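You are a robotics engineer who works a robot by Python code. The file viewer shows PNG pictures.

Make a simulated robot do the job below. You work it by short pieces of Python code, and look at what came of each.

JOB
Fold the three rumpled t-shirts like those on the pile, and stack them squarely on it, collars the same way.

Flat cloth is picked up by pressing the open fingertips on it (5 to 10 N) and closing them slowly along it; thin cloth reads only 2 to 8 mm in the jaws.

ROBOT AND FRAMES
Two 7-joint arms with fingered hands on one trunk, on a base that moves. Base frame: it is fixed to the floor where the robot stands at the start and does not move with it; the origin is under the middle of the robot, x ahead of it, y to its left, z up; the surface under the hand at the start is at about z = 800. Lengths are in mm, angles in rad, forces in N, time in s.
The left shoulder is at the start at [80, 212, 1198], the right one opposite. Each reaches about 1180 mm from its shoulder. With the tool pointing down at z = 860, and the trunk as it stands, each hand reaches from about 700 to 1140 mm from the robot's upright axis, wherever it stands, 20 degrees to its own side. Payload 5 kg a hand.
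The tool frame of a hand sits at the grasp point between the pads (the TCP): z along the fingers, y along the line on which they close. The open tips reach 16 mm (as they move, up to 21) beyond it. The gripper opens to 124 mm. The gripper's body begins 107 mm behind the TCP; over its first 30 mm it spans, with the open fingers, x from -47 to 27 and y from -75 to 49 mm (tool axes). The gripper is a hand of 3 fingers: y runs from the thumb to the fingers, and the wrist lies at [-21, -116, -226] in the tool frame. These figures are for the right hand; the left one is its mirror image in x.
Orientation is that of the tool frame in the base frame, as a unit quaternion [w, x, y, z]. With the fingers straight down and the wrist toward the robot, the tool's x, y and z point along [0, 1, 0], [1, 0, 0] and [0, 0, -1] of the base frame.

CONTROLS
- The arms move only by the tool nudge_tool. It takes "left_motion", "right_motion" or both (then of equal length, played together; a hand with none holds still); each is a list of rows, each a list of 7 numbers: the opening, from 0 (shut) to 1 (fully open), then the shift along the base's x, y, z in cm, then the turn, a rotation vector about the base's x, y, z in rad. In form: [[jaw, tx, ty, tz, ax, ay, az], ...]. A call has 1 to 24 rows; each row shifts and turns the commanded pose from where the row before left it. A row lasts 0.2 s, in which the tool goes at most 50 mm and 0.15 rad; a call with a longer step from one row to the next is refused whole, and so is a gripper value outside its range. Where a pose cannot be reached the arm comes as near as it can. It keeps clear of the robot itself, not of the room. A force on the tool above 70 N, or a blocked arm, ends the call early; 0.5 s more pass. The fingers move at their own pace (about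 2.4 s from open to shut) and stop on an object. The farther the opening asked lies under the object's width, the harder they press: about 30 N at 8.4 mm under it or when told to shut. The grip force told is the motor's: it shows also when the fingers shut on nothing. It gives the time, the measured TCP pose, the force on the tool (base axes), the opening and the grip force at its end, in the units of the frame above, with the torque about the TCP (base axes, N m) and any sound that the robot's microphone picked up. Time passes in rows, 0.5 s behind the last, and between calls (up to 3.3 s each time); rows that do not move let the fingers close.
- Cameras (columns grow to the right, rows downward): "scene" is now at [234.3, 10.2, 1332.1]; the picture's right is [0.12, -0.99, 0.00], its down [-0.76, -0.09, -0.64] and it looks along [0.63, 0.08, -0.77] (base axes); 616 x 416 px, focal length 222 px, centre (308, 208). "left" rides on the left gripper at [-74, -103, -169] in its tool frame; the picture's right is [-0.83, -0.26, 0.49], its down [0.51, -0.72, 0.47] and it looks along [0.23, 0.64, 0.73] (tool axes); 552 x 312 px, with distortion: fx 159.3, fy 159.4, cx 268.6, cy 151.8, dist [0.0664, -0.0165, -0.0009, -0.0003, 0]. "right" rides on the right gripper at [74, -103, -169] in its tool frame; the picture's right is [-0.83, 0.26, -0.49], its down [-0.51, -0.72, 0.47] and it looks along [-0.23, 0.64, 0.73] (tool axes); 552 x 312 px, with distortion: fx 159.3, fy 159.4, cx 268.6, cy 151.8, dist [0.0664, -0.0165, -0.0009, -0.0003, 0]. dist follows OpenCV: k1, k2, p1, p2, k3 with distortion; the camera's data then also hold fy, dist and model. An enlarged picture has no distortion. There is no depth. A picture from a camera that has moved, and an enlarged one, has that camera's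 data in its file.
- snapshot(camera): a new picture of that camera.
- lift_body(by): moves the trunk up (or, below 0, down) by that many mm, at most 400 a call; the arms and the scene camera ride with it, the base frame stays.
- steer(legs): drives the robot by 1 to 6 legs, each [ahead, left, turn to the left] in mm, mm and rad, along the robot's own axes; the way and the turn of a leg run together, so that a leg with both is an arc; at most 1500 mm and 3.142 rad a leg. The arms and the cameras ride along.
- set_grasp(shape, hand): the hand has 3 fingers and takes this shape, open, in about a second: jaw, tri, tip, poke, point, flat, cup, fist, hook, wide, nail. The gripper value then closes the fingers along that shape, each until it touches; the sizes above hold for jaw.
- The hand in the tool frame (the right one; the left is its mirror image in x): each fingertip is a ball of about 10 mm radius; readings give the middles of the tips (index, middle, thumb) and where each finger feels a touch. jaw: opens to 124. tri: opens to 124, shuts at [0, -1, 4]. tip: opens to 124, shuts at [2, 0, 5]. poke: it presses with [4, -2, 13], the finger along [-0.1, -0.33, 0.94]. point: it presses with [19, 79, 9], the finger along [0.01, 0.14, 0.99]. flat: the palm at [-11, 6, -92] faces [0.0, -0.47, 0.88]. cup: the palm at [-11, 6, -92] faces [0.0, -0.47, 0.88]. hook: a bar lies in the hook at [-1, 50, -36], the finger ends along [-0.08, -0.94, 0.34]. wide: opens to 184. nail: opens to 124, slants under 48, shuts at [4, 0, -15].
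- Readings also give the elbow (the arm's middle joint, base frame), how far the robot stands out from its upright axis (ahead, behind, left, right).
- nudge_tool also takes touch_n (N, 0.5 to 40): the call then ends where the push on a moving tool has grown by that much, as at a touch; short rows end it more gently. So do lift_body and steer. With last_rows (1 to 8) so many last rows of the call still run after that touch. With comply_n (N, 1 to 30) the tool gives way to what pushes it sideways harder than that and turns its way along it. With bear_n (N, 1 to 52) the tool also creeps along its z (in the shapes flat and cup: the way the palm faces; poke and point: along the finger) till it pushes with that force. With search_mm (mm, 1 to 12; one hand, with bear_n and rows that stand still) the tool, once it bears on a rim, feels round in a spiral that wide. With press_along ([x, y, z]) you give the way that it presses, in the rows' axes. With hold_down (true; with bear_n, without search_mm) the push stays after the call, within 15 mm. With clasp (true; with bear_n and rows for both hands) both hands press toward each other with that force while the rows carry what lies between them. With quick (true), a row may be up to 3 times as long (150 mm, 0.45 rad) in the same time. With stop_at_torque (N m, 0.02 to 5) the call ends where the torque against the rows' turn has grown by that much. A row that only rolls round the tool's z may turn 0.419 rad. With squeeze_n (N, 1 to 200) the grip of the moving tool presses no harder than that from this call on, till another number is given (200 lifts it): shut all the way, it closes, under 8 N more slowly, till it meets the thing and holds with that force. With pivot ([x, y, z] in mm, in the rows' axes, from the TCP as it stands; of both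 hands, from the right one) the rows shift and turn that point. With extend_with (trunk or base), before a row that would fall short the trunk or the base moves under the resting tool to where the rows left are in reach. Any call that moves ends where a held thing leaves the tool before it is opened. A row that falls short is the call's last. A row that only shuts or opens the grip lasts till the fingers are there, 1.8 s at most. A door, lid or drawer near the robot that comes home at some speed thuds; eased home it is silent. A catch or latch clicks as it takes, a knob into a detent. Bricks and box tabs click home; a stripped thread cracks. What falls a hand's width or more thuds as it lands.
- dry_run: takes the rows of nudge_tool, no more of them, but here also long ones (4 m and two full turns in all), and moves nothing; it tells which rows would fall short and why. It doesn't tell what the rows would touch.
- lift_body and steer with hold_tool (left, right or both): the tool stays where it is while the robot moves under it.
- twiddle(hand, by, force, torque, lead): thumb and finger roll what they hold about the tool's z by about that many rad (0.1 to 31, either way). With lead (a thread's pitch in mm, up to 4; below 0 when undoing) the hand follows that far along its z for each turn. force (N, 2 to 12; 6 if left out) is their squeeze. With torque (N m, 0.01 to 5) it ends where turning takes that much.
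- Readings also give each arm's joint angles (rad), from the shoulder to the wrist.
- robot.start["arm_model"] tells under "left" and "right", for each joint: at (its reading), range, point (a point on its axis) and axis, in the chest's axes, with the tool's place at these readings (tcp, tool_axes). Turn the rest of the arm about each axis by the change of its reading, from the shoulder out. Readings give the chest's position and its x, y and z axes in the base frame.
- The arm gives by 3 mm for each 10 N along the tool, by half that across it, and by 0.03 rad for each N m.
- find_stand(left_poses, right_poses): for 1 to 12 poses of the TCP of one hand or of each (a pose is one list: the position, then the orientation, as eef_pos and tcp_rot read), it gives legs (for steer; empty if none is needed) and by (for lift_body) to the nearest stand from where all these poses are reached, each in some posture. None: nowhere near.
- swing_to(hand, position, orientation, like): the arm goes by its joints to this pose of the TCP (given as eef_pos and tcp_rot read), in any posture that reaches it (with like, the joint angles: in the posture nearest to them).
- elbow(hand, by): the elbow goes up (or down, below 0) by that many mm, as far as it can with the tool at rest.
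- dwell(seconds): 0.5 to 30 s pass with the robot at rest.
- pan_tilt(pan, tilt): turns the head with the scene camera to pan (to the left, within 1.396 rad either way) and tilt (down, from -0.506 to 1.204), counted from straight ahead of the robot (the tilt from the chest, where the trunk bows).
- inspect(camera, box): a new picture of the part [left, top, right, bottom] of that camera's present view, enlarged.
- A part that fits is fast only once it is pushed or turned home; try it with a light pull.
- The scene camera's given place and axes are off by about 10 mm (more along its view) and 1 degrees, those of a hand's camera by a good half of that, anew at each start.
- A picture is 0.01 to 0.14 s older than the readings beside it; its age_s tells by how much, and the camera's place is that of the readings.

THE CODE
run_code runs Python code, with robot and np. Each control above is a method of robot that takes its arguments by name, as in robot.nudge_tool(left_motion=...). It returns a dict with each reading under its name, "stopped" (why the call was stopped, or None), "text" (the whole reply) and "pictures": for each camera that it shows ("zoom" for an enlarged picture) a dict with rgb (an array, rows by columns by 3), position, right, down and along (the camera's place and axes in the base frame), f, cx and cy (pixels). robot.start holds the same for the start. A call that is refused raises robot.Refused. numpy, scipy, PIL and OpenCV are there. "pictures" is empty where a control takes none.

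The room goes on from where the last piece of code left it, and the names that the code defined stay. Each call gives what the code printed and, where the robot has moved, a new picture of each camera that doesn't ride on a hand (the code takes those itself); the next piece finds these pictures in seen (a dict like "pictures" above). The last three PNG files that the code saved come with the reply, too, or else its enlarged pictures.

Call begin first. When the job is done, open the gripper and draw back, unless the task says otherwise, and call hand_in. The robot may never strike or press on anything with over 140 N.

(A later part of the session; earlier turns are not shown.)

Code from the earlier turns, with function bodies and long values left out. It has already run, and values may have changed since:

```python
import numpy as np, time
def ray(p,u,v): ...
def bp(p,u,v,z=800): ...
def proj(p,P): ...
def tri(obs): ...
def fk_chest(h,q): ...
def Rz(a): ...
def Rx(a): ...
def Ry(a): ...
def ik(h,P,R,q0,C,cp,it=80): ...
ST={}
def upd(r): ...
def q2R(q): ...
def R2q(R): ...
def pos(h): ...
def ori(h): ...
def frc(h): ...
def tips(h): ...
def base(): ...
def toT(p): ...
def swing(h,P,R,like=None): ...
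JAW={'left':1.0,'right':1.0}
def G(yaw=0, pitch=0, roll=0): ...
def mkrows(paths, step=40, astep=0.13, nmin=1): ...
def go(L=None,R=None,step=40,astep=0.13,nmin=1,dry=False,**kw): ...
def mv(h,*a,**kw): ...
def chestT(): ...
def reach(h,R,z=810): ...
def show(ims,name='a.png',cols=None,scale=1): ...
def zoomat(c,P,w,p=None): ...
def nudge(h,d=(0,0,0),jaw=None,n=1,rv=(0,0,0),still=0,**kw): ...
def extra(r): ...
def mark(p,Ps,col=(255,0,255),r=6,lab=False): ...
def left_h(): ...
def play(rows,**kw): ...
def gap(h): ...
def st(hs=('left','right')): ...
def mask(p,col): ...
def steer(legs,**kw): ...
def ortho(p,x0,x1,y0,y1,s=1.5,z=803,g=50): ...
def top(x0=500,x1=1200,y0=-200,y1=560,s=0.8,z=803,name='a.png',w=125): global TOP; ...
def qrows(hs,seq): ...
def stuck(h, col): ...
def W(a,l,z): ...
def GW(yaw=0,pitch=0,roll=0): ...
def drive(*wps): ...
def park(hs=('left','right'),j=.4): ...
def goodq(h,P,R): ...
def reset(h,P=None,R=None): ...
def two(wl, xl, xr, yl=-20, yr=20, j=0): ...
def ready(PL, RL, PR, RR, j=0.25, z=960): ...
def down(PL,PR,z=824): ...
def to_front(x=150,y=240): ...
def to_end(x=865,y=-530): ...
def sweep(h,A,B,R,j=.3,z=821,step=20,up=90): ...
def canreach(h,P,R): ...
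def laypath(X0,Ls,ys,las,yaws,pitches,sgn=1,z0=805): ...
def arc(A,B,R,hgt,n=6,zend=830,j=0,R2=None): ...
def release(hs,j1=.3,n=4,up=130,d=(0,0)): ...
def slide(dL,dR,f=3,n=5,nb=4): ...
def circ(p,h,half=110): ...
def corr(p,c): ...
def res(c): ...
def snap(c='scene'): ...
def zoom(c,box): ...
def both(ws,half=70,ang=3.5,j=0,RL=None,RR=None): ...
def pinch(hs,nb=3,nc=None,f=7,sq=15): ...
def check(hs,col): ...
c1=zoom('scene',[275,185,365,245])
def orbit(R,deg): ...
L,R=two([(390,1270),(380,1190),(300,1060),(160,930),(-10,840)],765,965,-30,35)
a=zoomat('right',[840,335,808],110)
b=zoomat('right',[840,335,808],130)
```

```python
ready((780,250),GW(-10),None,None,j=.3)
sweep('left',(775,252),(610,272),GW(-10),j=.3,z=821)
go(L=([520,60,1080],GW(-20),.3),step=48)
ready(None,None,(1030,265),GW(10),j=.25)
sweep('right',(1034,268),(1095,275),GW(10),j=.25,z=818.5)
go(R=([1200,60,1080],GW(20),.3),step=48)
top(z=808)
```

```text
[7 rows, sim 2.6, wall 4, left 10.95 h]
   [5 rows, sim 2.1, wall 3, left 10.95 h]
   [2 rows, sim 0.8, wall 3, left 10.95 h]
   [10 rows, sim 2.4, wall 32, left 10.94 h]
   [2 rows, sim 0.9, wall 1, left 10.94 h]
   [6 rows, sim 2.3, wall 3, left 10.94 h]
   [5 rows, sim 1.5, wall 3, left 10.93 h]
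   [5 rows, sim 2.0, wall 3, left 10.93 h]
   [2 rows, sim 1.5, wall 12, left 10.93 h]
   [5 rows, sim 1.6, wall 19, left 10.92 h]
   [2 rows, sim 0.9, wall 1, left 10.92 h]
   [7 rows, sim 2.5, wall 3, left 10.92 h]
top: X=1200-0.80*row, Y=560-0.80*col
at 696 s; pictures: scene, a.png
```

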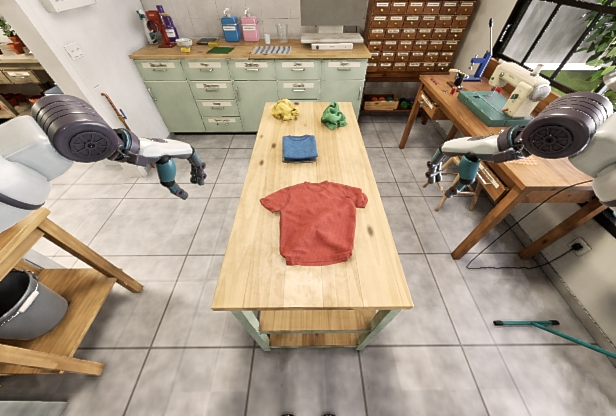

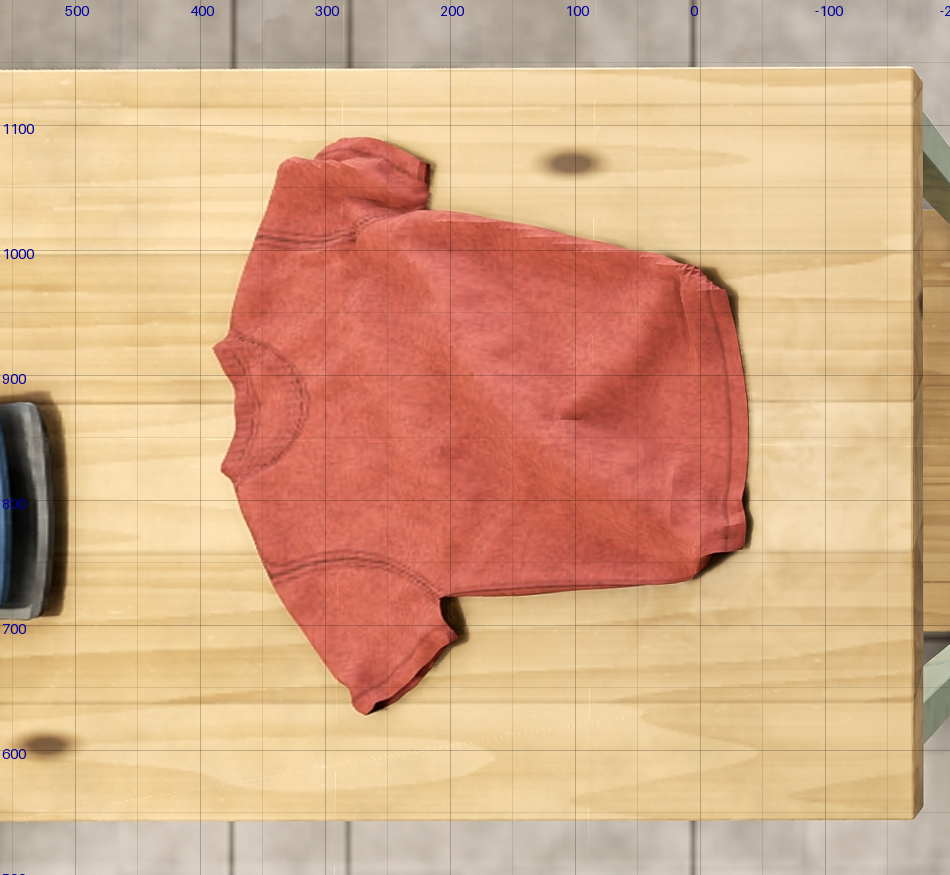

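```python
PL,PR=(745,324),(1005,338)
ready(PL,GW(-15),PR,GW(15),j=.28); down(PL,PR); pinch(['left','right'],sq=14)
go(L=[([745,315,880],None,0)],R=[([1005,325,880],None,0)],step=40); st()
if max(gap('left'),gap('right'))<20 and min(gap('left'),gap('right'))>-11.5:
    go(L=[([735,250,1100],GW(-15,5),0),([725,330,1290],GW(-15,15),0)],R=[([997,250,1100],GW(15,5),0),([987,330,1290],GW(15,15),0)],step=48)
    play(qrows(['left','right'],[(0,0,60),(0,0,0),(0,0,-60),(0,0,0),(0,0,0)]),quick=True); st()
p=snap(); show([zoomat('scene',[860,330,1080],240,p),snap('left')])
```

```text
[8 rows, sim 2.9, wall 2, left 10.92 h]
   [4 rows, sim 2.0, wall 2, left 10.92 h]
   [2 rows, sim 1.6, wall 6, left 10.91 h]
   [13 rows, sim 3.2, wall 25, left 10.91 h]
L [745.9 322.5 816.5] yaw 74 z [-0.0, 0.0, -1.0] F [ 0.4 -1.2  7.9] w 0.0 gap -2.0 g 13.8 elbz 1080.2 q [1.1, 0.4, -1.0, 1.2, 0.6, -0.9, 0.4]
R [1005.   338.9  817.7] yaw 105 z [0.0, 0.01, -1.0] F [-1.5 -1.2  6.2] w 0.3 gap -5.2 g 14.1 elbz 1088.5 q [1.1, 0.5, -0.9, 1.1, 0.7, -0.9, 0.3]
   [2 rows, sim 1.6, wall 11, left 10.90 h]
L [745.2 313.7 876.7] yaw 74 z [-0.0, 0.0, -1.0] F [0.9 1.  0.1] w 0.0 gap -3.1 g 13.7 elbz 1095.3 q [1.1, 0.4, -1.0, 1.3, 0.6, -1.0, 0.5]
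R [1006.1  323.8  875. ] yaw 105 z [0.0, 0.01, -1.0] F [-0.2 -0.5 -0.2] w 0.3 gap -6.7 g 14.4 elbz 1099.5 q [1.1, 0.5, -0.9, 1.3, 0.7, -1.0, 0.3]
   [10 rows, sim 3.1, wall 21, left 10.90 h]
   [5 rows, sim 2.2, wall 14, left 10.89 h]
L [ 724.   328.7 1291.9] yaw 74 z [0.07, 0.25, -0.97] F [ 0.1 -0.7 -0.6] w 0.0 gap -3.1 g 13.8 elbz 1244.7 q [1.5, 0.5, -0.8, 1.6, 0.8, -1.4, 0.5]
R [ 985.9  328.3 1291. ] yaw 104 z [-0.07, 0.25, -0.97] F [-0.2 -0.1  0.3] w 0.3 gap -6.7 g 14.0 elbz 1238.6 q [1.4, 0.6, -0.8, 1.6, 0.8, -1.4, 0.4]
at 713 s; pictures: scene, a.png
```

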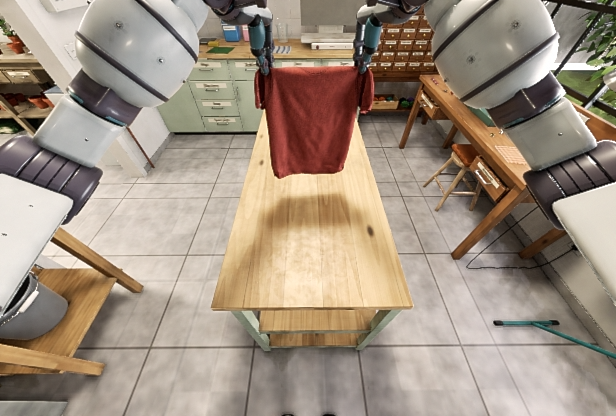

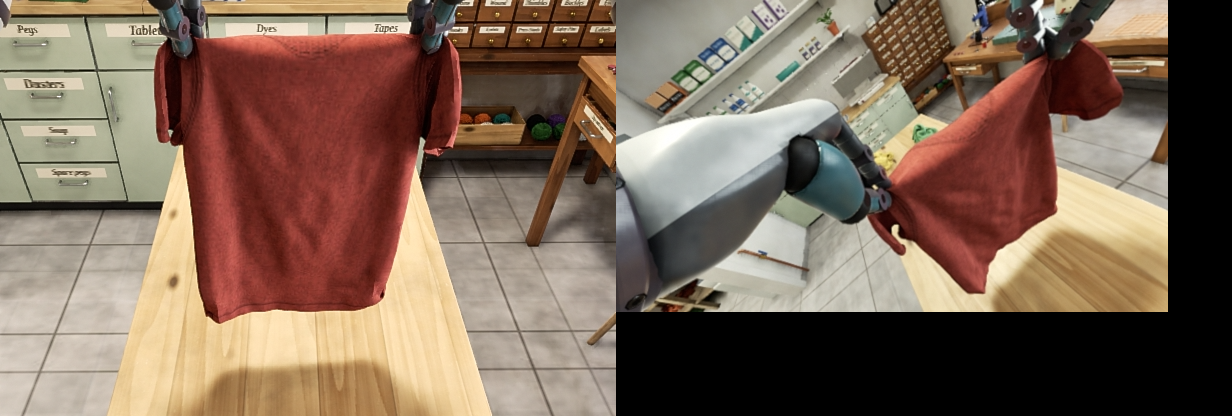

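```python
L,R=two([(420,1230),(405,1150),(320,1030),(180,910),(50,845),(15,830)],724,986,-15,15)
go(L=L,R=R,step=45); st()
release(['left','right'],j1=.35)
go(L=([520,60,1080],GW(-20),.8),R=([1200,60,1080],GW(20),.8),step=48)
if check(['left','right'],'red'): top(z=808)
```

```text
[19 rows, sim 6.3, wall 45, left 10.88 h]
L [724.8  16.7 827.8] yaw 75 z [0.0, 0.0, -1.0] F [ 0.7 -0.   0.6] w 0.0 gap -3.1 g 14.1 elbz 1049.7 q [0.7, 0.8, -1.0, 2.1, 0.3, -1.2, 0.9]
R [986.9  16.2 828.4] yaw 105 z [0.0, 0.0, -1.0] F [-0.4  0.4 -0.1] w 0.3 gap -6.7 g 13.9 elbz 1064.2 q [0.6, 0.9, -0.9, 2.1, 0.4, -1.1, 0.8]
   [10 rows, sim 5.0, wall 21, left 10.87 h]
   [6 rows, sim 2.3, wall 2, left 10.87 h]
top: X=1200-0.80*row, Y=560-0.80*col
at 726 s; pictures: scene, a.png
```

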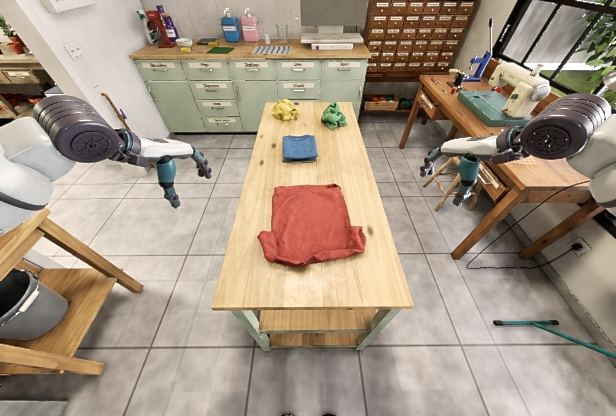

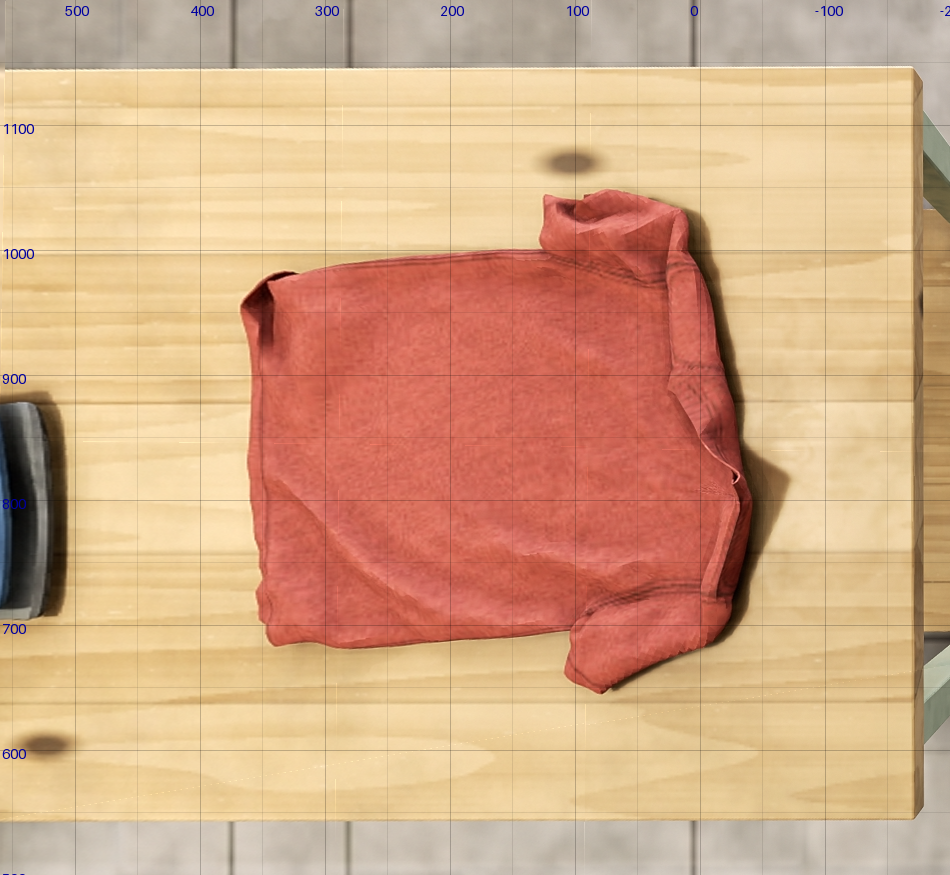

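```python
ready(None,None,(860,70),GW(80),j=.9)
sweep('right',(865,70),(865,-85),GW(80,-1.2),j=.9,z=821.5)
go(R=([1000,200,1000],GW(20),.1),step=48)
sweep('right',(935,305),(1000,385),GW(15),j=.15,z=821.5)
go(R=([1200,60,1080],GW(20),.3),step=48)
top(z=808)
```

```text
[9 rows, sim 3.0, wall 3, left 10.86 h]
   [5 rows, sim 1.6, wall 1, left 10.86 h]
   [2 rows, sim 1.0, wall 3, left 10.86 h]
   [9 rows, sim 2.6, wall 18, left 10.86 h]
   [2 rows, sim 0.8, wall 1, left 10.86 h]
   [9 rows, sim 2.4, wall 3, left 10.85 h]
   [5 rows, sim 2.0, wall 3, left 10.85 h]
   [2 rows, sim 1.0, wall 5, left 10.85 h]
   [7 rows, sim 1.9, wall 14, left 10.85 h]
   [2 rows, sim 0.9, wall 6, left 10.85 h]
   [9 rows, sim 3.0, wall 4, left 10.85 h]
top: X=1200-0.80*row, Y=560-0.80*col
at 747 s; pictures: scene, a.png
```

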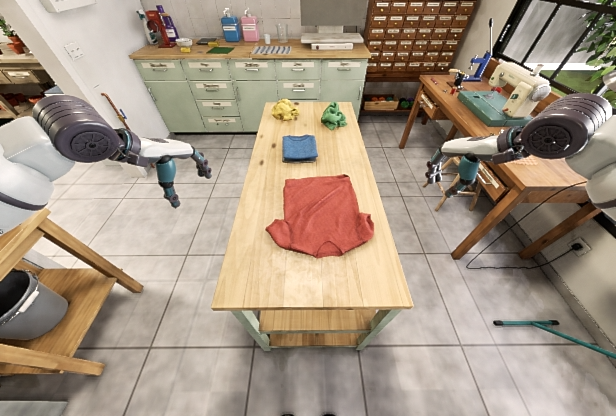

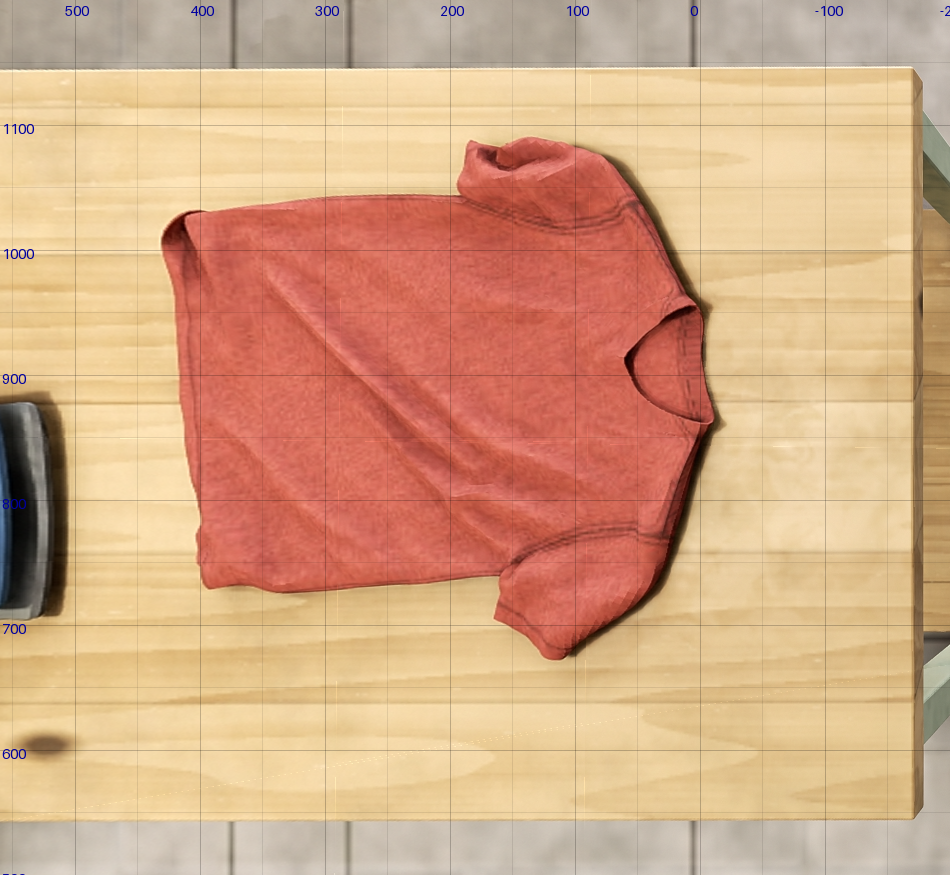

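```python
go(L=(W(600,380,1100),GW(-40),.2),R=(W(600,-380,1100),GW(40),.2),step=48)
to_front(160,240)
top(z=808)
```

```text
[3 rows, sim 1.1, wall 1, left 10.84 h]
   [steer sim 2.0 wall 2] [ 867.3 -614.5   89.9]
   [steer sim 10.2 wall 10] [ 161.4 -630.7    0.5]
   [steer sim 8.5 wall 8] [157.5 241.6   0. ]
top: X=1200-0.80*row, Y=560-0.80*col
at 768 s; pictures: scene, a.png
```

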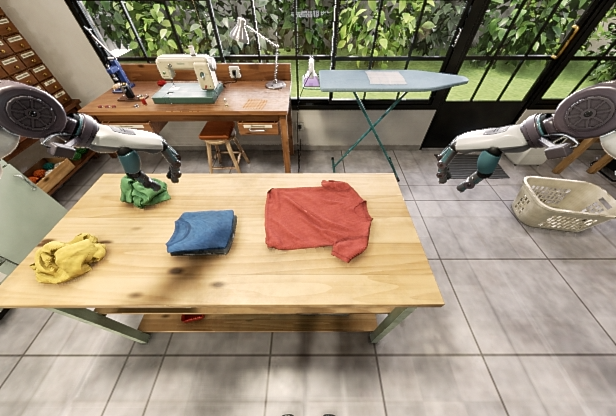

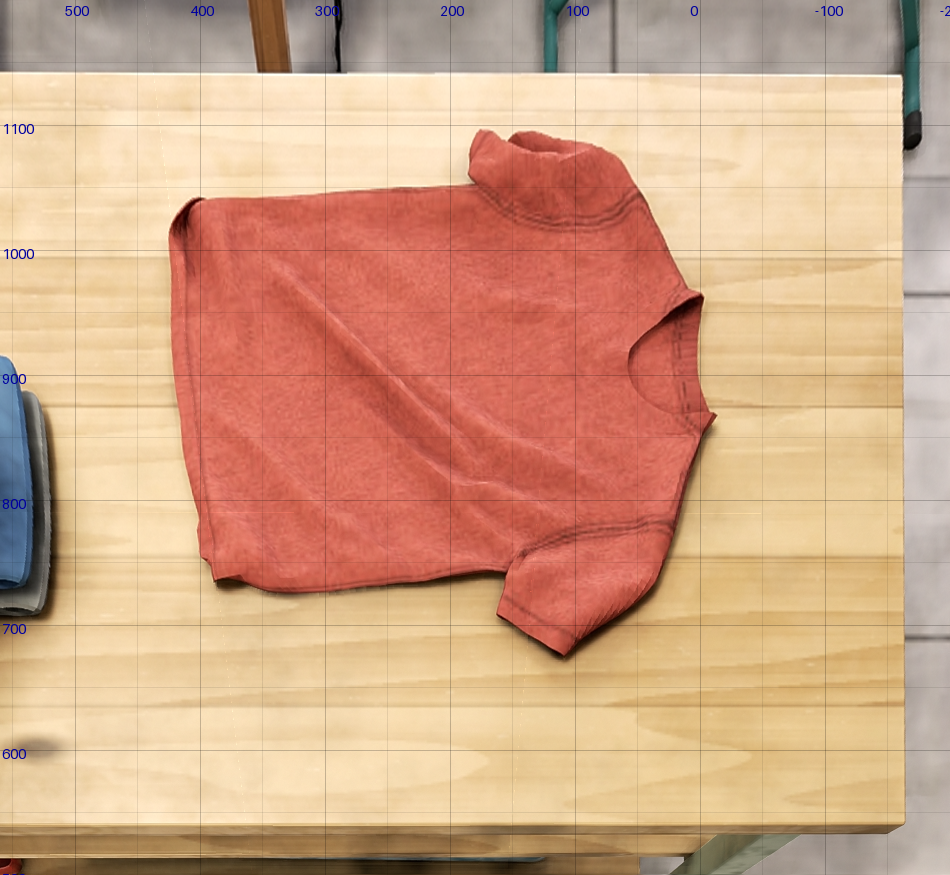

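```python
def held(hs,lim=-11.0): 
    g=[gap(h) for h in hs]; ok=all(x>lim for x in g) and all(ST[h+'_grip_force']>5 for h in hs)
    if not ok: print('NOT HELD?',g)
    return ok
drive((90,240,0))
PL,PR=(754,368),(707,97)
ready(PL,G(-30),PR,G(30),j=.28); down(PL,PR); pinch(['left','right'],sq=14)
go(L=[([756,368,870],None,0)],R=[([725,97,890],None,0)],step=40); st()
if held(['left','right']):
    go(L=[([790,380,1020],G(-25,10),0),([720,392,1230],G(-25,15),0)],R=[([775,112,1085],G(25,10),0),([720,122,1296],G(25,15),0)],step=48)
    play(qrows(['left','right'],[(0,0,50),(0,0,0),(0,0,-50),(0,0,0),(0,0,0)]),quick=True); st()
p=snap(); show([zoomat('scene',[720,240,1060],280,p),snap('left')])
```

```text
[steer sim 1.6 wall 2] [ 95.4 241.8  -0.1]
   [6 rows, sim 2.4, wall 2, left 10.82 h]
   [4 rows, sim 1.9, wall 2, left 10.82 h]
   [2 rows, sim 1.3, wall 7, left 10.82 h]
   [13 rows, sim 3.4, wall 32, left 10.81 h]
   > left_touch: [-, -, [-4.2, -17.1, 16.7]]
L [756.4 368.7 818. ] yaw -30 z [0.01, -0.0, -1.0] F [0.1 0.8 7.1] w 0.1 gap -1.3 g 13.9 elbz 1060.9 q [0.8, 0.7, -1.0, 1.8, 0.7, -1.0, 0.4]
R [706.5  96.7 817.6] yaw 30 z [0.01, 0.0, -1.0] F [-0.7  1.6  8.1] w 0.0 gap -3.2 g 14.1 elbz 1049.4 q [0.7, 0.8, -0.9, 1.9, 0.6, -1.0, 0.4]
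   [2 rows, sim 1.6, wall 21, left 10.81 h]
!! off left [-0.3 -0.  -6.2]
L [755.7 368.  863.8] yaw -30 z [0.0, 0.0, -1.0] F [ 0.  -0.1  0. ] w 0.1 gap -1.3 g 13.6 elbz 1073.6 q [0.8, 0.7, -0.9, 1.8, 0.7, -1.0, 0.4]
R [724.3  97.2 884.4] yaw 30 z [0.0, -0.0, -1.0] F [-0.2 -0.4  0. ] w 0.0 gap -3.2 g 14.1 elbz 1068.3 q [0.8, 0.8, -0.8, 2.0, 0.7, -1.1, 0.4]
   [10 rows, sim 3.2, wall 35, left 10.80 h]
   [5 rows, sim 1.4, wall 11, left 10.80 h]
L [ 718.5  392.5 1231.2] yaw -25 z [0.23, -0.11, -0.97] F [ 0.2 -0.6 -0.4] w 0.1 gap -1.3 g 13.9 elbz 1194.3 q [1.1, 0.9, -0.6, 2.2, 0.9, -1.4, 0.6]
R [ 720.2  121.4 1296.4] yaw 24 z [0.23, 0.11, -0.97] F [ 0.1 -0.2 -1.3] w 0.0 gap -4.0 g 13.9 elbz 1199.9 q [1.2, 0.7, -0.6, 2.2, 1.0, -1.6, 0.6]
at 785 s; pictures: scene, a.png
```

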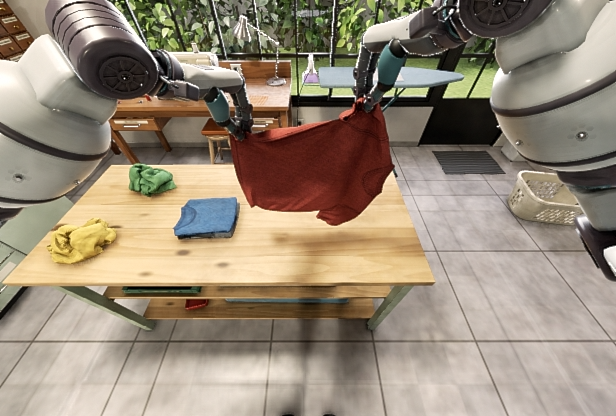

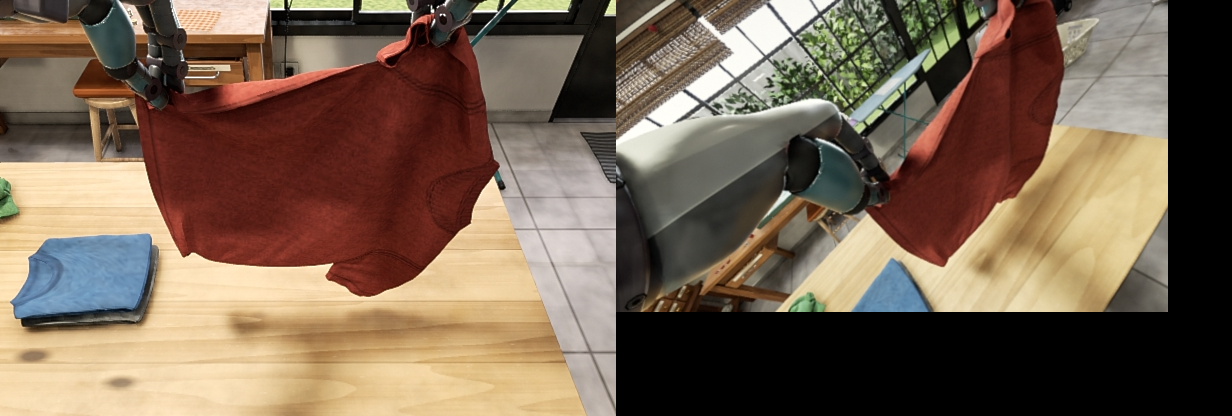

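```python
print(canreach('right',[600,122,1250],G(30,10)),canreach('left',[600,392,1185],G(-30,10)))
L,R=laypath(590,(372,438),(392,122),[(-10,1),(30,5),(130,12),(240,22),(310,42),(360,68)],(-28,28),(10,10,5,0,0,0))
L.append(([952,392,826],G(-20),0)); R.append(([1034,124,826],G(18),0))
go(L=L,R=R,step=42); st()
release(['left','right'],j1=.35)
go(L=([850,620,1080],G(-25),.8),R=([800,-150,1080],G(25),.8),step=48)
if check(['left','right'],'red'): top(z=808)
```

```text
(np.False_, [1.2, 0.9, -0.6, 2.5, 1.1, -1.6, 0.7], 1199) (np.False_, [1.1, 1.1, -0.7, 2.5, 1.1, -1.3, 0.7], 1232)
   [22 rows, sim 5.7, wall 51, left 10.78 h]
L [952.1 392.5 826.3] yaw -20 z [-0.01, -0.0, -1.0] F [0.3 0.3 0.5] w 0.1 gap -1.3 g 14.4 elbz 1077.3 q [1.0, 0.5, -0.9, 1.2, 0.8, -0.9, 0.2]
R [1035.   124.2  826.1] yaw 18 z [-0.0, -0.0, -1.0] F [-1.  -0.3  0.5] w 0.0 gap -4.0 g 14.2 elbz 1107.3 q [1.2, 0.3, -0.8, 0.8, 0.7, -0.9, 0.1]
   [10 rows, sim 5.1, wall 24, left 10.77 h]
   [8 rows, sim 2.8, wall 2, left 10.77 h]
top: X=1200-0.80*row, Y=560-0.80*col
at 799 s; pictures: scene, a.png
```

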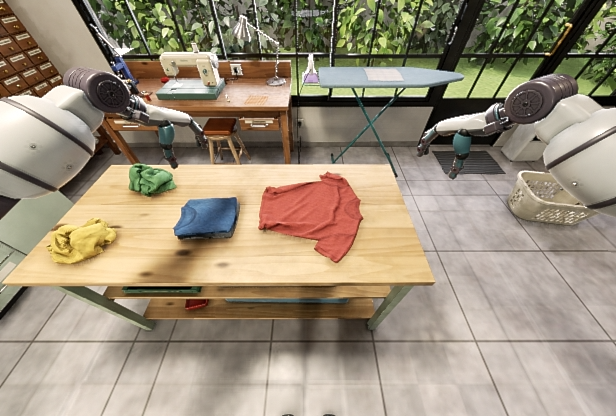

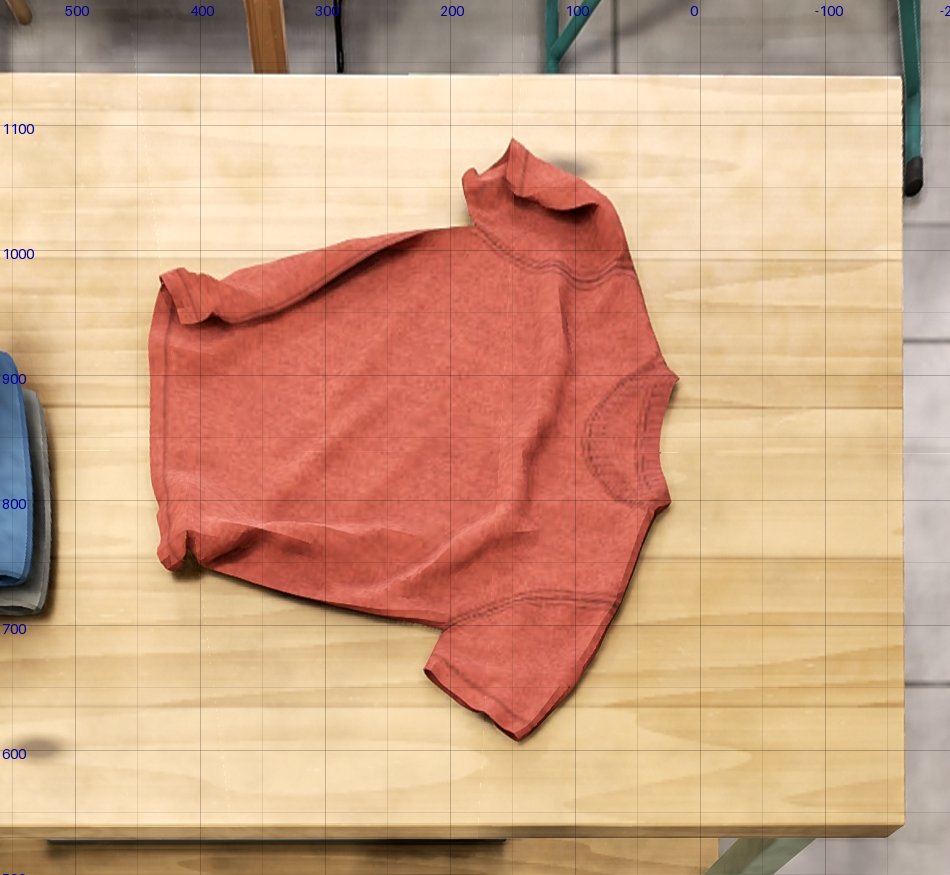

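```python
drive((160,240,0))
ready((680,480),G(-30,20),None,None,j=.05)
go(L=([700,490,850],G(-20,25),.05),step=48); a=zoomat('left',[760,400,812],130)
go(L=([800,520,900],G(-70,20),.05),step=48); b=zoomat('left',[760,400,812],130)
go(L=([850,620,1080],G(-25),.3),step=48)
show([a,b,zoomat('scene',[760,390,812],70),zoomat('scene',[980,390,812],70)],cols=2,scale=1.1)
```

```text
[steer sim 1.6 wall 1] [156.7 237.    0.2]
   [6 rows, sim 2.5, wall 2, left 10.76 h]
   [5 rows, sim 1.5, wall 1, left 10.76 h]
   [7 rows, sim 3.6, wall 3, left 10.76 h]
   [7 rows, sim 6.4, wall 6, left 10.76 h]
at 814 s; pictures: scene, a.png
```

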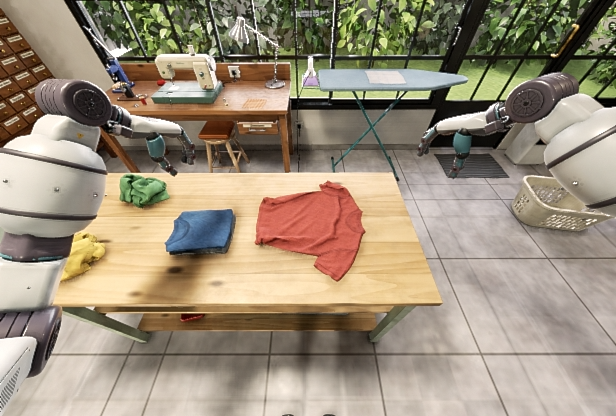

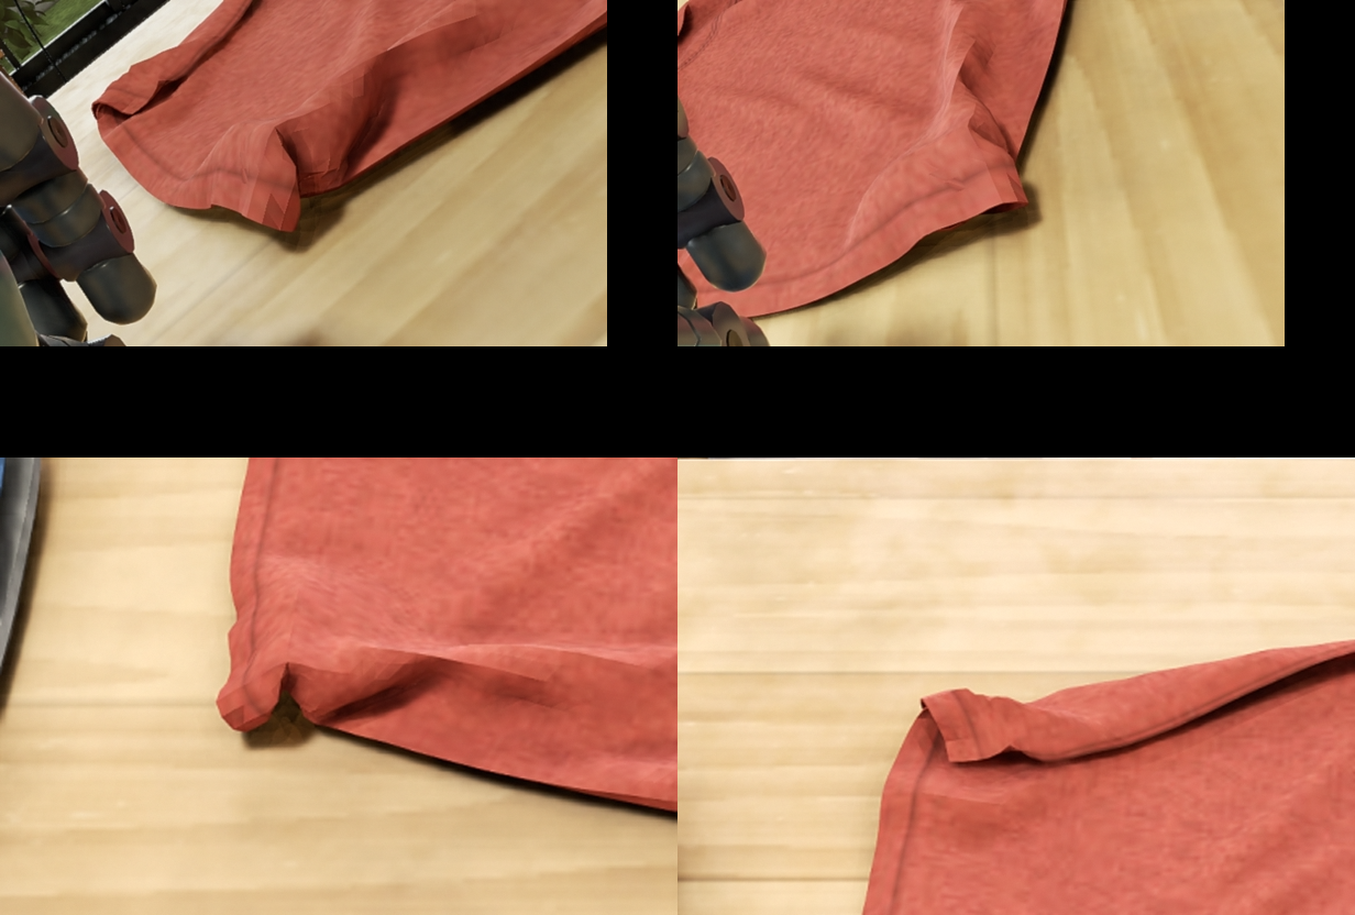

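```python
def hold(h,P,R,j=.3,z=815.5):
    mv(h,([P[0],P[1],930],R,j),([P[0],P[1],845],R,j),step=48); mv(h,([P[0],P[1],z+4],R,j),step=15); mv(h,([P[0],P[1],z],R,j),nmin=2); print('hold',h,pos(h),frc(h))
def up(h,dz=110): mv(h,(pos(h)+[0,0,dz],None,None),step=48)
ready((925,390),G(-20),(880,170),G(25),j=.15)
hold('right',(880,190),G(25),j=.4)
sweep('left',(915,392),(1035,402),G(-20),j=.15,z=820.5)
up('right'); 
hold('left',(930,340),G(-25),j=.4)
sweep('right',(1005,108),(1110,135),G(15),j=.15,z=820.5)
up('left')
go(L=([850,620,1080],G(-25),.3),R=([800,-150,1080],G(25),.3),step=48)
top(z=808)
```

```text
[7 rows, sim 2.6, wall 3, left 10.75 h]
   [5 rows, sim 2.1, wall 2, left 10.75 h]
   [2 rows, sim 0.9, wall 4, left 10.74 h]
   [2 rows, sim 0.7, wall 5, left 10.74 h]
hold right [880.3 190.8 816.9] [ 0.8 -0.6  1.9]
   [5 rows, sim 1.5, wall 11, left 10.74 h]
   [2 rows, sim 0.9, wall 7, left 10.74 h]
   [8 rows, sim 2.1, wall 18, left 10.73 h]
   [2 rows, sim 0.9, wall 9, left 10.73 h]
   [3 rows, sim 0.9, wall 7, left 10.73 h]
   > stopped in row 3 (right hand): the held thing left the tool; the commanded pose is now the measured one
!! off right [  2.2  -0.1 -71.1]
   [5 rows, sim 1.6, wall 3, left 10.73 h]
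   [2 rows, sim 0.8, wall 2, left 10.73 h]
   [2 rows, sim 0.8, wall 6, left 10.73 h]
hold left [928.6 339.3 817.1] [1.7 0.9 8.8]
   [6 rows, sim 1.8, wall 15, left 10.72 h]
   [2 rows, sim 1.5, wall 13, left 10.72 h]
   [7 rows, sim 1.9, wall 18, left 10.71 h]
   [2 rows, sim 0.9, wall 12, left 10.71 h]
   [3 rows, sim 1.1, wall 8, left 10.71 h]
   [10 rows, sim 3.1, wall 5, left 10.71 h]
top: X=1200-0.80*row, Y=560-0.80*col
at 849 s; pictures: scene, a.png
```

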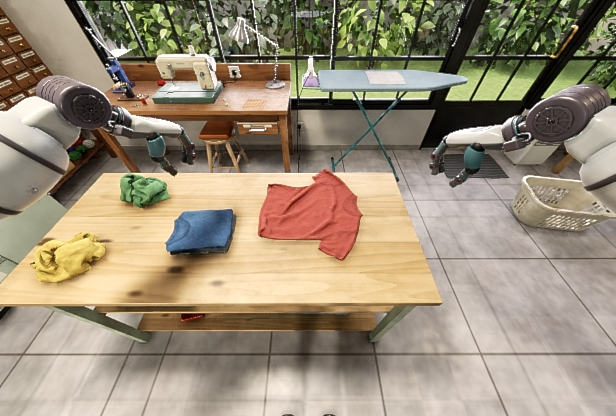

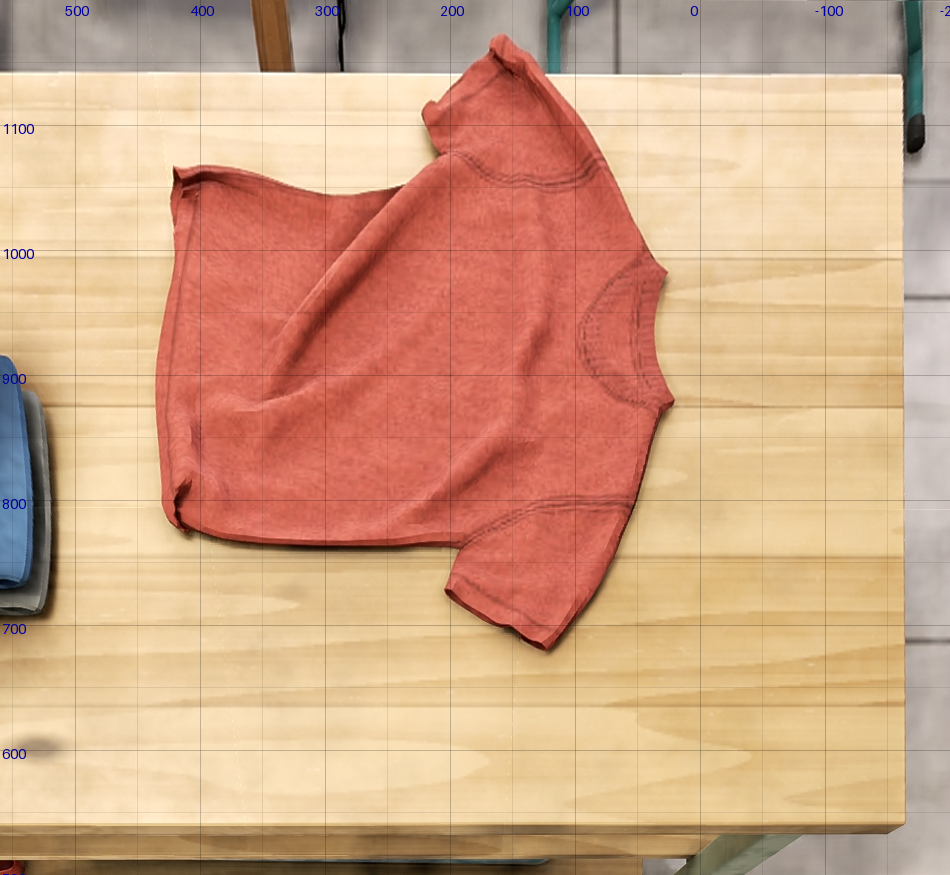

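```python
_go=go
def go(*a,**kw):
    r=_go(*a,**kw)
    if r and r.get('stopped') and 'held thing left' in str(r['stopped']) and not kw.get('dry'):
        hs=[h for h,k in(('left','L'),('right','R')) if kw.get(k) is not None]
        if all(JAW[h]>0 for h in hs) and all(len(kw[k])<=2 if isinstance(kw[k],list) else True for k in('L','R') if kw.get(k) is not None): r=_go(*a,**kw)
    return r
PL,PR=(793,402),(706,134)
ready(PL,G(-30),PR,G(30),j=.25); down(PL,PR); pinch(['left','right'],sq=12)
go(L=[([785,404,850],None,0)],R=[([700,134,840],None,0)],step=40); st()
if held(['left','right']):
    go(L=[([720,412,860],None,0),([662,416,830],None,0)],R=[([650,134,840],None,0),([603,134,828],None,0)],step=30); st()
top(z=808)
```

```text
[7 rows, sim 2.5, wall 3, left 10.70 h]
   [4 rows, sim 1.4, wall 2, left 10.70 h]
   [2 rows, sim 1.0, wall 6, left 10.70 h]
   [12 rows, sim 3.0, wall 35, left 10.69 h]
L [793.7 400.3 818.6] yaw -30 z [0.0, -0.0, -1.0] F [-0.8 -2.2  7.1] w 0.0 gap 0.5 g 12.3 elbz 1057.0 q [0.7, 0.8, -0.9, 1.8, 0.7, -1.0, 0.3]
R [706.8 135.2 818.8] yaw 30 z [0.0, -0.0, -1.0] F [-0.  -0.2  5.4] w 0.0 gap -5.2 g 11.8 elbz 1041.8 q [0.6, 0.8, -0.9, 2.0, 0.5, -1.1, 0.5]
   [1 rows, sim 1.4, wall 24, left 10.68 h]
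L [784.8 405.1 845.7] yaw -30 z [-0.0, -0.0, -1.0] F [ 0.5 -0.5  0.3] w 0.0 gap -0.8 g 11.9 elbz 1069.2 q [0.7, 0.8, -0.8, 1.9, 0.7, -1.0, 0.3]
R [700.2 133.3 835.2] yaw 30 z [-0.0, -0.01, -1.0] F [0.4 0.5 0. ] w 0.0 gap -5.2 g 12.2 elbz 1048.1 q [0.6, 0.8, -0.9, 2.1, 0.5, -1.1, 0.5]
   [6 rows, sim 2.2, wall 38, left 10.67 h]
L [661.3 416.4 830.3] yaw -30 z [-0.0, -0.0, -1.0] F [ 0.7 -1.1 -0.4] w 0.0 gap -0.8 g 11.7 elbz 1087.7 q [0.5, 1.0, -0.8, 2.2, 0.6, -1.0, 0.5]
R [602.2 134.5 828.2] yaw 30 z [-0.0, -0.01, -1.0] F [ 0.1  0.4 -0.1] w 0.0 gap -5.2 g 12.2 elbz 1048.1 q [0.5, 0.9, -0.9, 2.3, 0.4, -1.1, 0.6]
top: X=1200-0.80*row, Y=560-0.80*col
at 860 s; pictures: scene, a.png
```

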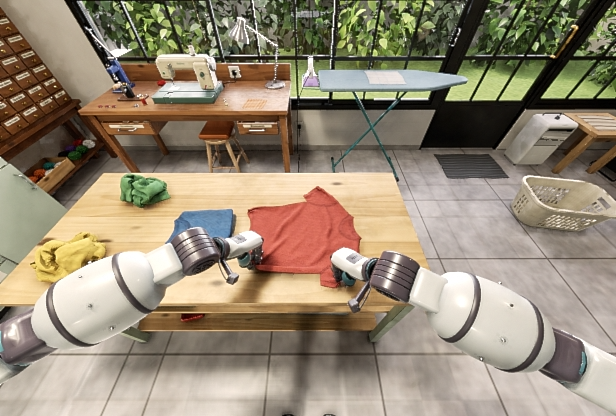

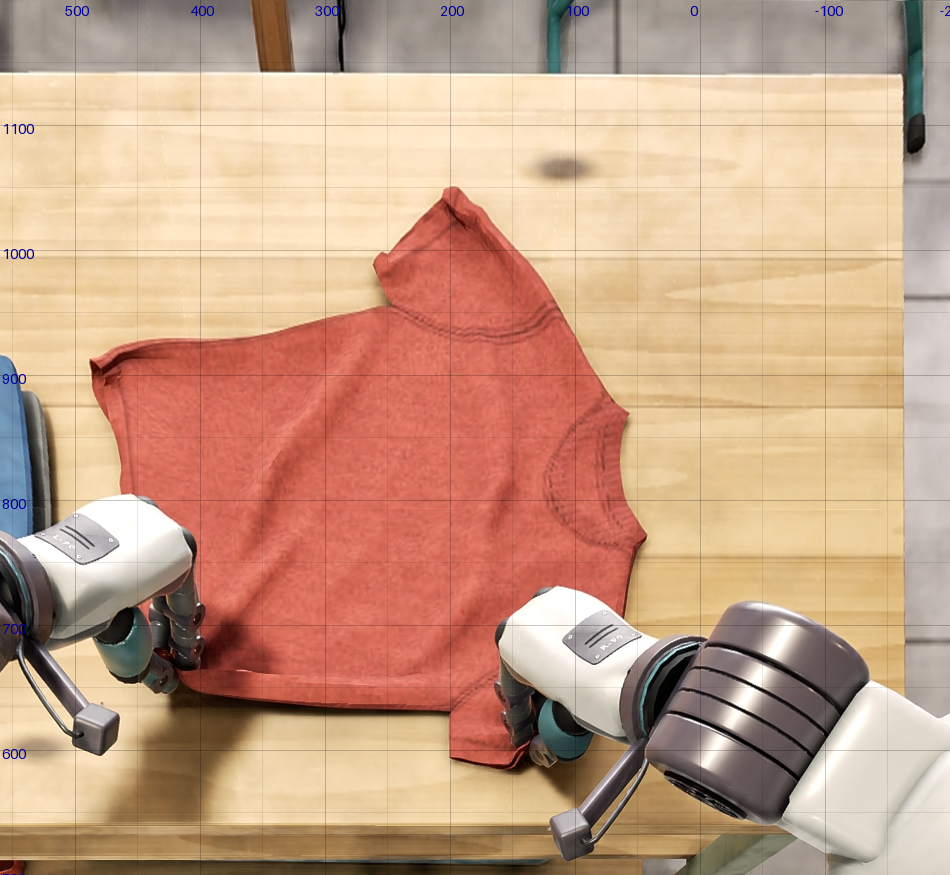

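```python
def unpinch(hs,j=.33,f=2.5,nb=3,zt=None):
    # press lightly, then open along the cloth to pull the pleat flat
    n=int(j*124/6)+2
    rows={h:[[0.0,0,0,0,0,0,0]]*nb+[[j,0,0,0,0,0,0]]*n for h in hs}
    r=play(rows,bear_n=f); st(hs); return r
def rise(hs,dz=130,j=.8):
    go(step=20,**{('L' if h=='left' else 'R'):[(pos(h)+[0,0,35],None,None)] for h in hs})
    go(step=48,**{('L' if h=='left' else 'R'):[(pos(h)+[0,0,dz-35],None,j)] for h in hs})
go(L=([660,416,821],None,0),R=([600,132,821],None,0),step=10)
unpinch(['left','right']); rise(['left','right'])
go(L=([800,620,1080],G(-25),.8),R=([750,-150,1080],G(25),.8),step=48)
if check(['left','right'],'red'): top(z=806)
```

```text
[1 rows, sim 0.6, wall 11, left 10.66 h]
   [11 rows, sim 3.5, wall 41, left 10.65 h]
L [659.5 416.2 817.7] yaw -30 z [0.0, 0.0, -1.0] F [-0.1 -0.3  3.3] w 41.7 gap 42.0 g 0.1 elbz 1080.6 q [0.5, 1.0, -0.8, 2.1, 0.5, -1.0, 0.5]
R [600.4 132.2 818. ] yaw 30 z [-0.0, -0.01, -1.0] F [ 0.6 -1.1  3.1] w 39.2 gap 41.5 g 0.1 elbz 1048.7 q [0.5, 0.9, -0.9, 2.3, 0.3, -1.1, 0.6]
   [2 rows, sim 1.0, wall 9, left 10.64 h]
   [2 rows, sim 1.0, wall 2, left 10.64 h]
   [8 rows, sim 2.1, wall 3, left 10.64 h]
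top: X=1200-0.80*row, Y=560-0.80*col
at 868 s; pictures: scene, a.png
```

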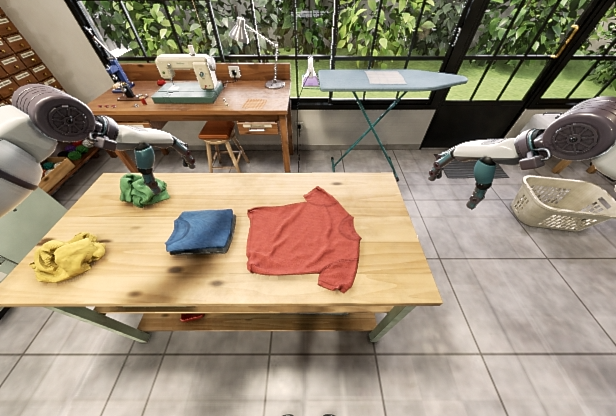

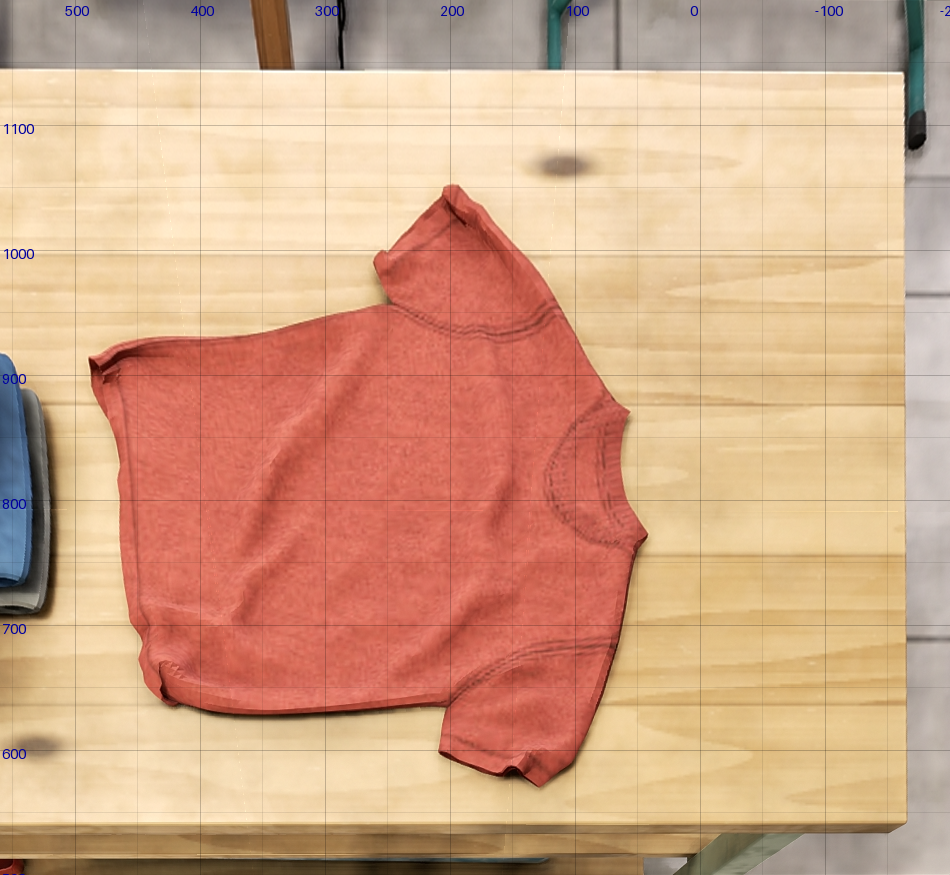

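```python
def mirror(P,C0,C1,tot=185):
    C0=np.array(C0,float);a=np.array(C1,float)-C0;a/=np.linalg.norm(a);n=np.array([a[1],-a[0]])
    d=np.array(P,float)-C0; s=d@n; x=np.sign(s)*(tot-abs(s)); return C0+(d@a)*a+x*n, abs(s)
AX=((820,50),(774,465))
PL,PR=(910,452),(1025,198)
(TL,sl),(TR,sr)=mirror(PL,*AX),mirror(PR,*AX); print(TL,sl,TR,sr)
ready(PL,G(-15),PR,G(20),j=.24); down(PL,PR); pinch(['left','right'],sq=12)
if held(['left','right']):
    go(L=arc(pos('left'),TL+[0,3],G(-15),.7*(sl-88)+5),R=arc(pos('right'),TR+[0,-3],G(20),.7*(sr-88)),step=40); st()
top(600,1100,-20,560,0.7,z=810)
```

```text
[828.  442.9] 133.73996276066583 [771.4 169.9] 220.05710752369646
   [10 rows, sim 3.3, wall 4, left 10.63 h]
   [4 rows, sim 1.9, wall 3, left 10.63 h]
   [2 rows, sim 1.7, wall 15, left 10.63 h]
   [12 rows, sim 3.1, wall 41, left 10.61 h]
L [910.9 452.2 816.7] yaw -15 z [-0.0, 0.01, -1.0] F [-1.5 -0.4  5.8] w 0.0 gap -5.6 g 12.3 elbz 1063.3 q [0.8, 0.7, -0.8, 1.6, 0.6, -1.0, 0.4]
R [1023.5  196.9  816.9] yaw 20 z [0.01, -0.0, -1.0] F [-1.1 -0.6  6.4] w 0.0 gap -4.9 g 12.0 elbz 1069.0 q [1.1, 0.3, -0.9, 1.1, 0.6, -0.9, 0.3]
   [12 rows, sim 3.0, wall 43, left 10.60 h]
L [829.8 447.  826.4] yaw -15 z [-0.0, 0.0, -1.0] F [-0.5  0.1  0.2] w 0.0 gap -6.0 g 12.1 elbz 1058.3 q [0.7, 0.8, -0.8, 1.8, 0.6, -1.0, 0.5]
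R [770.7 167.9 826.5] yaw 20 z [0.0, 0.0, -1.0] F [-0.5 -0.2 -0.4] w 0.0 gap -4.9 g 12.2 elbz 1025.9 q [0.7, 0.7, -0.9, 1.9, 0.4, -1.2, 0.7]
top: X=1100-0.70*row, Y=560-0.70*col
at 881 s; pictures: scene, a.png
```

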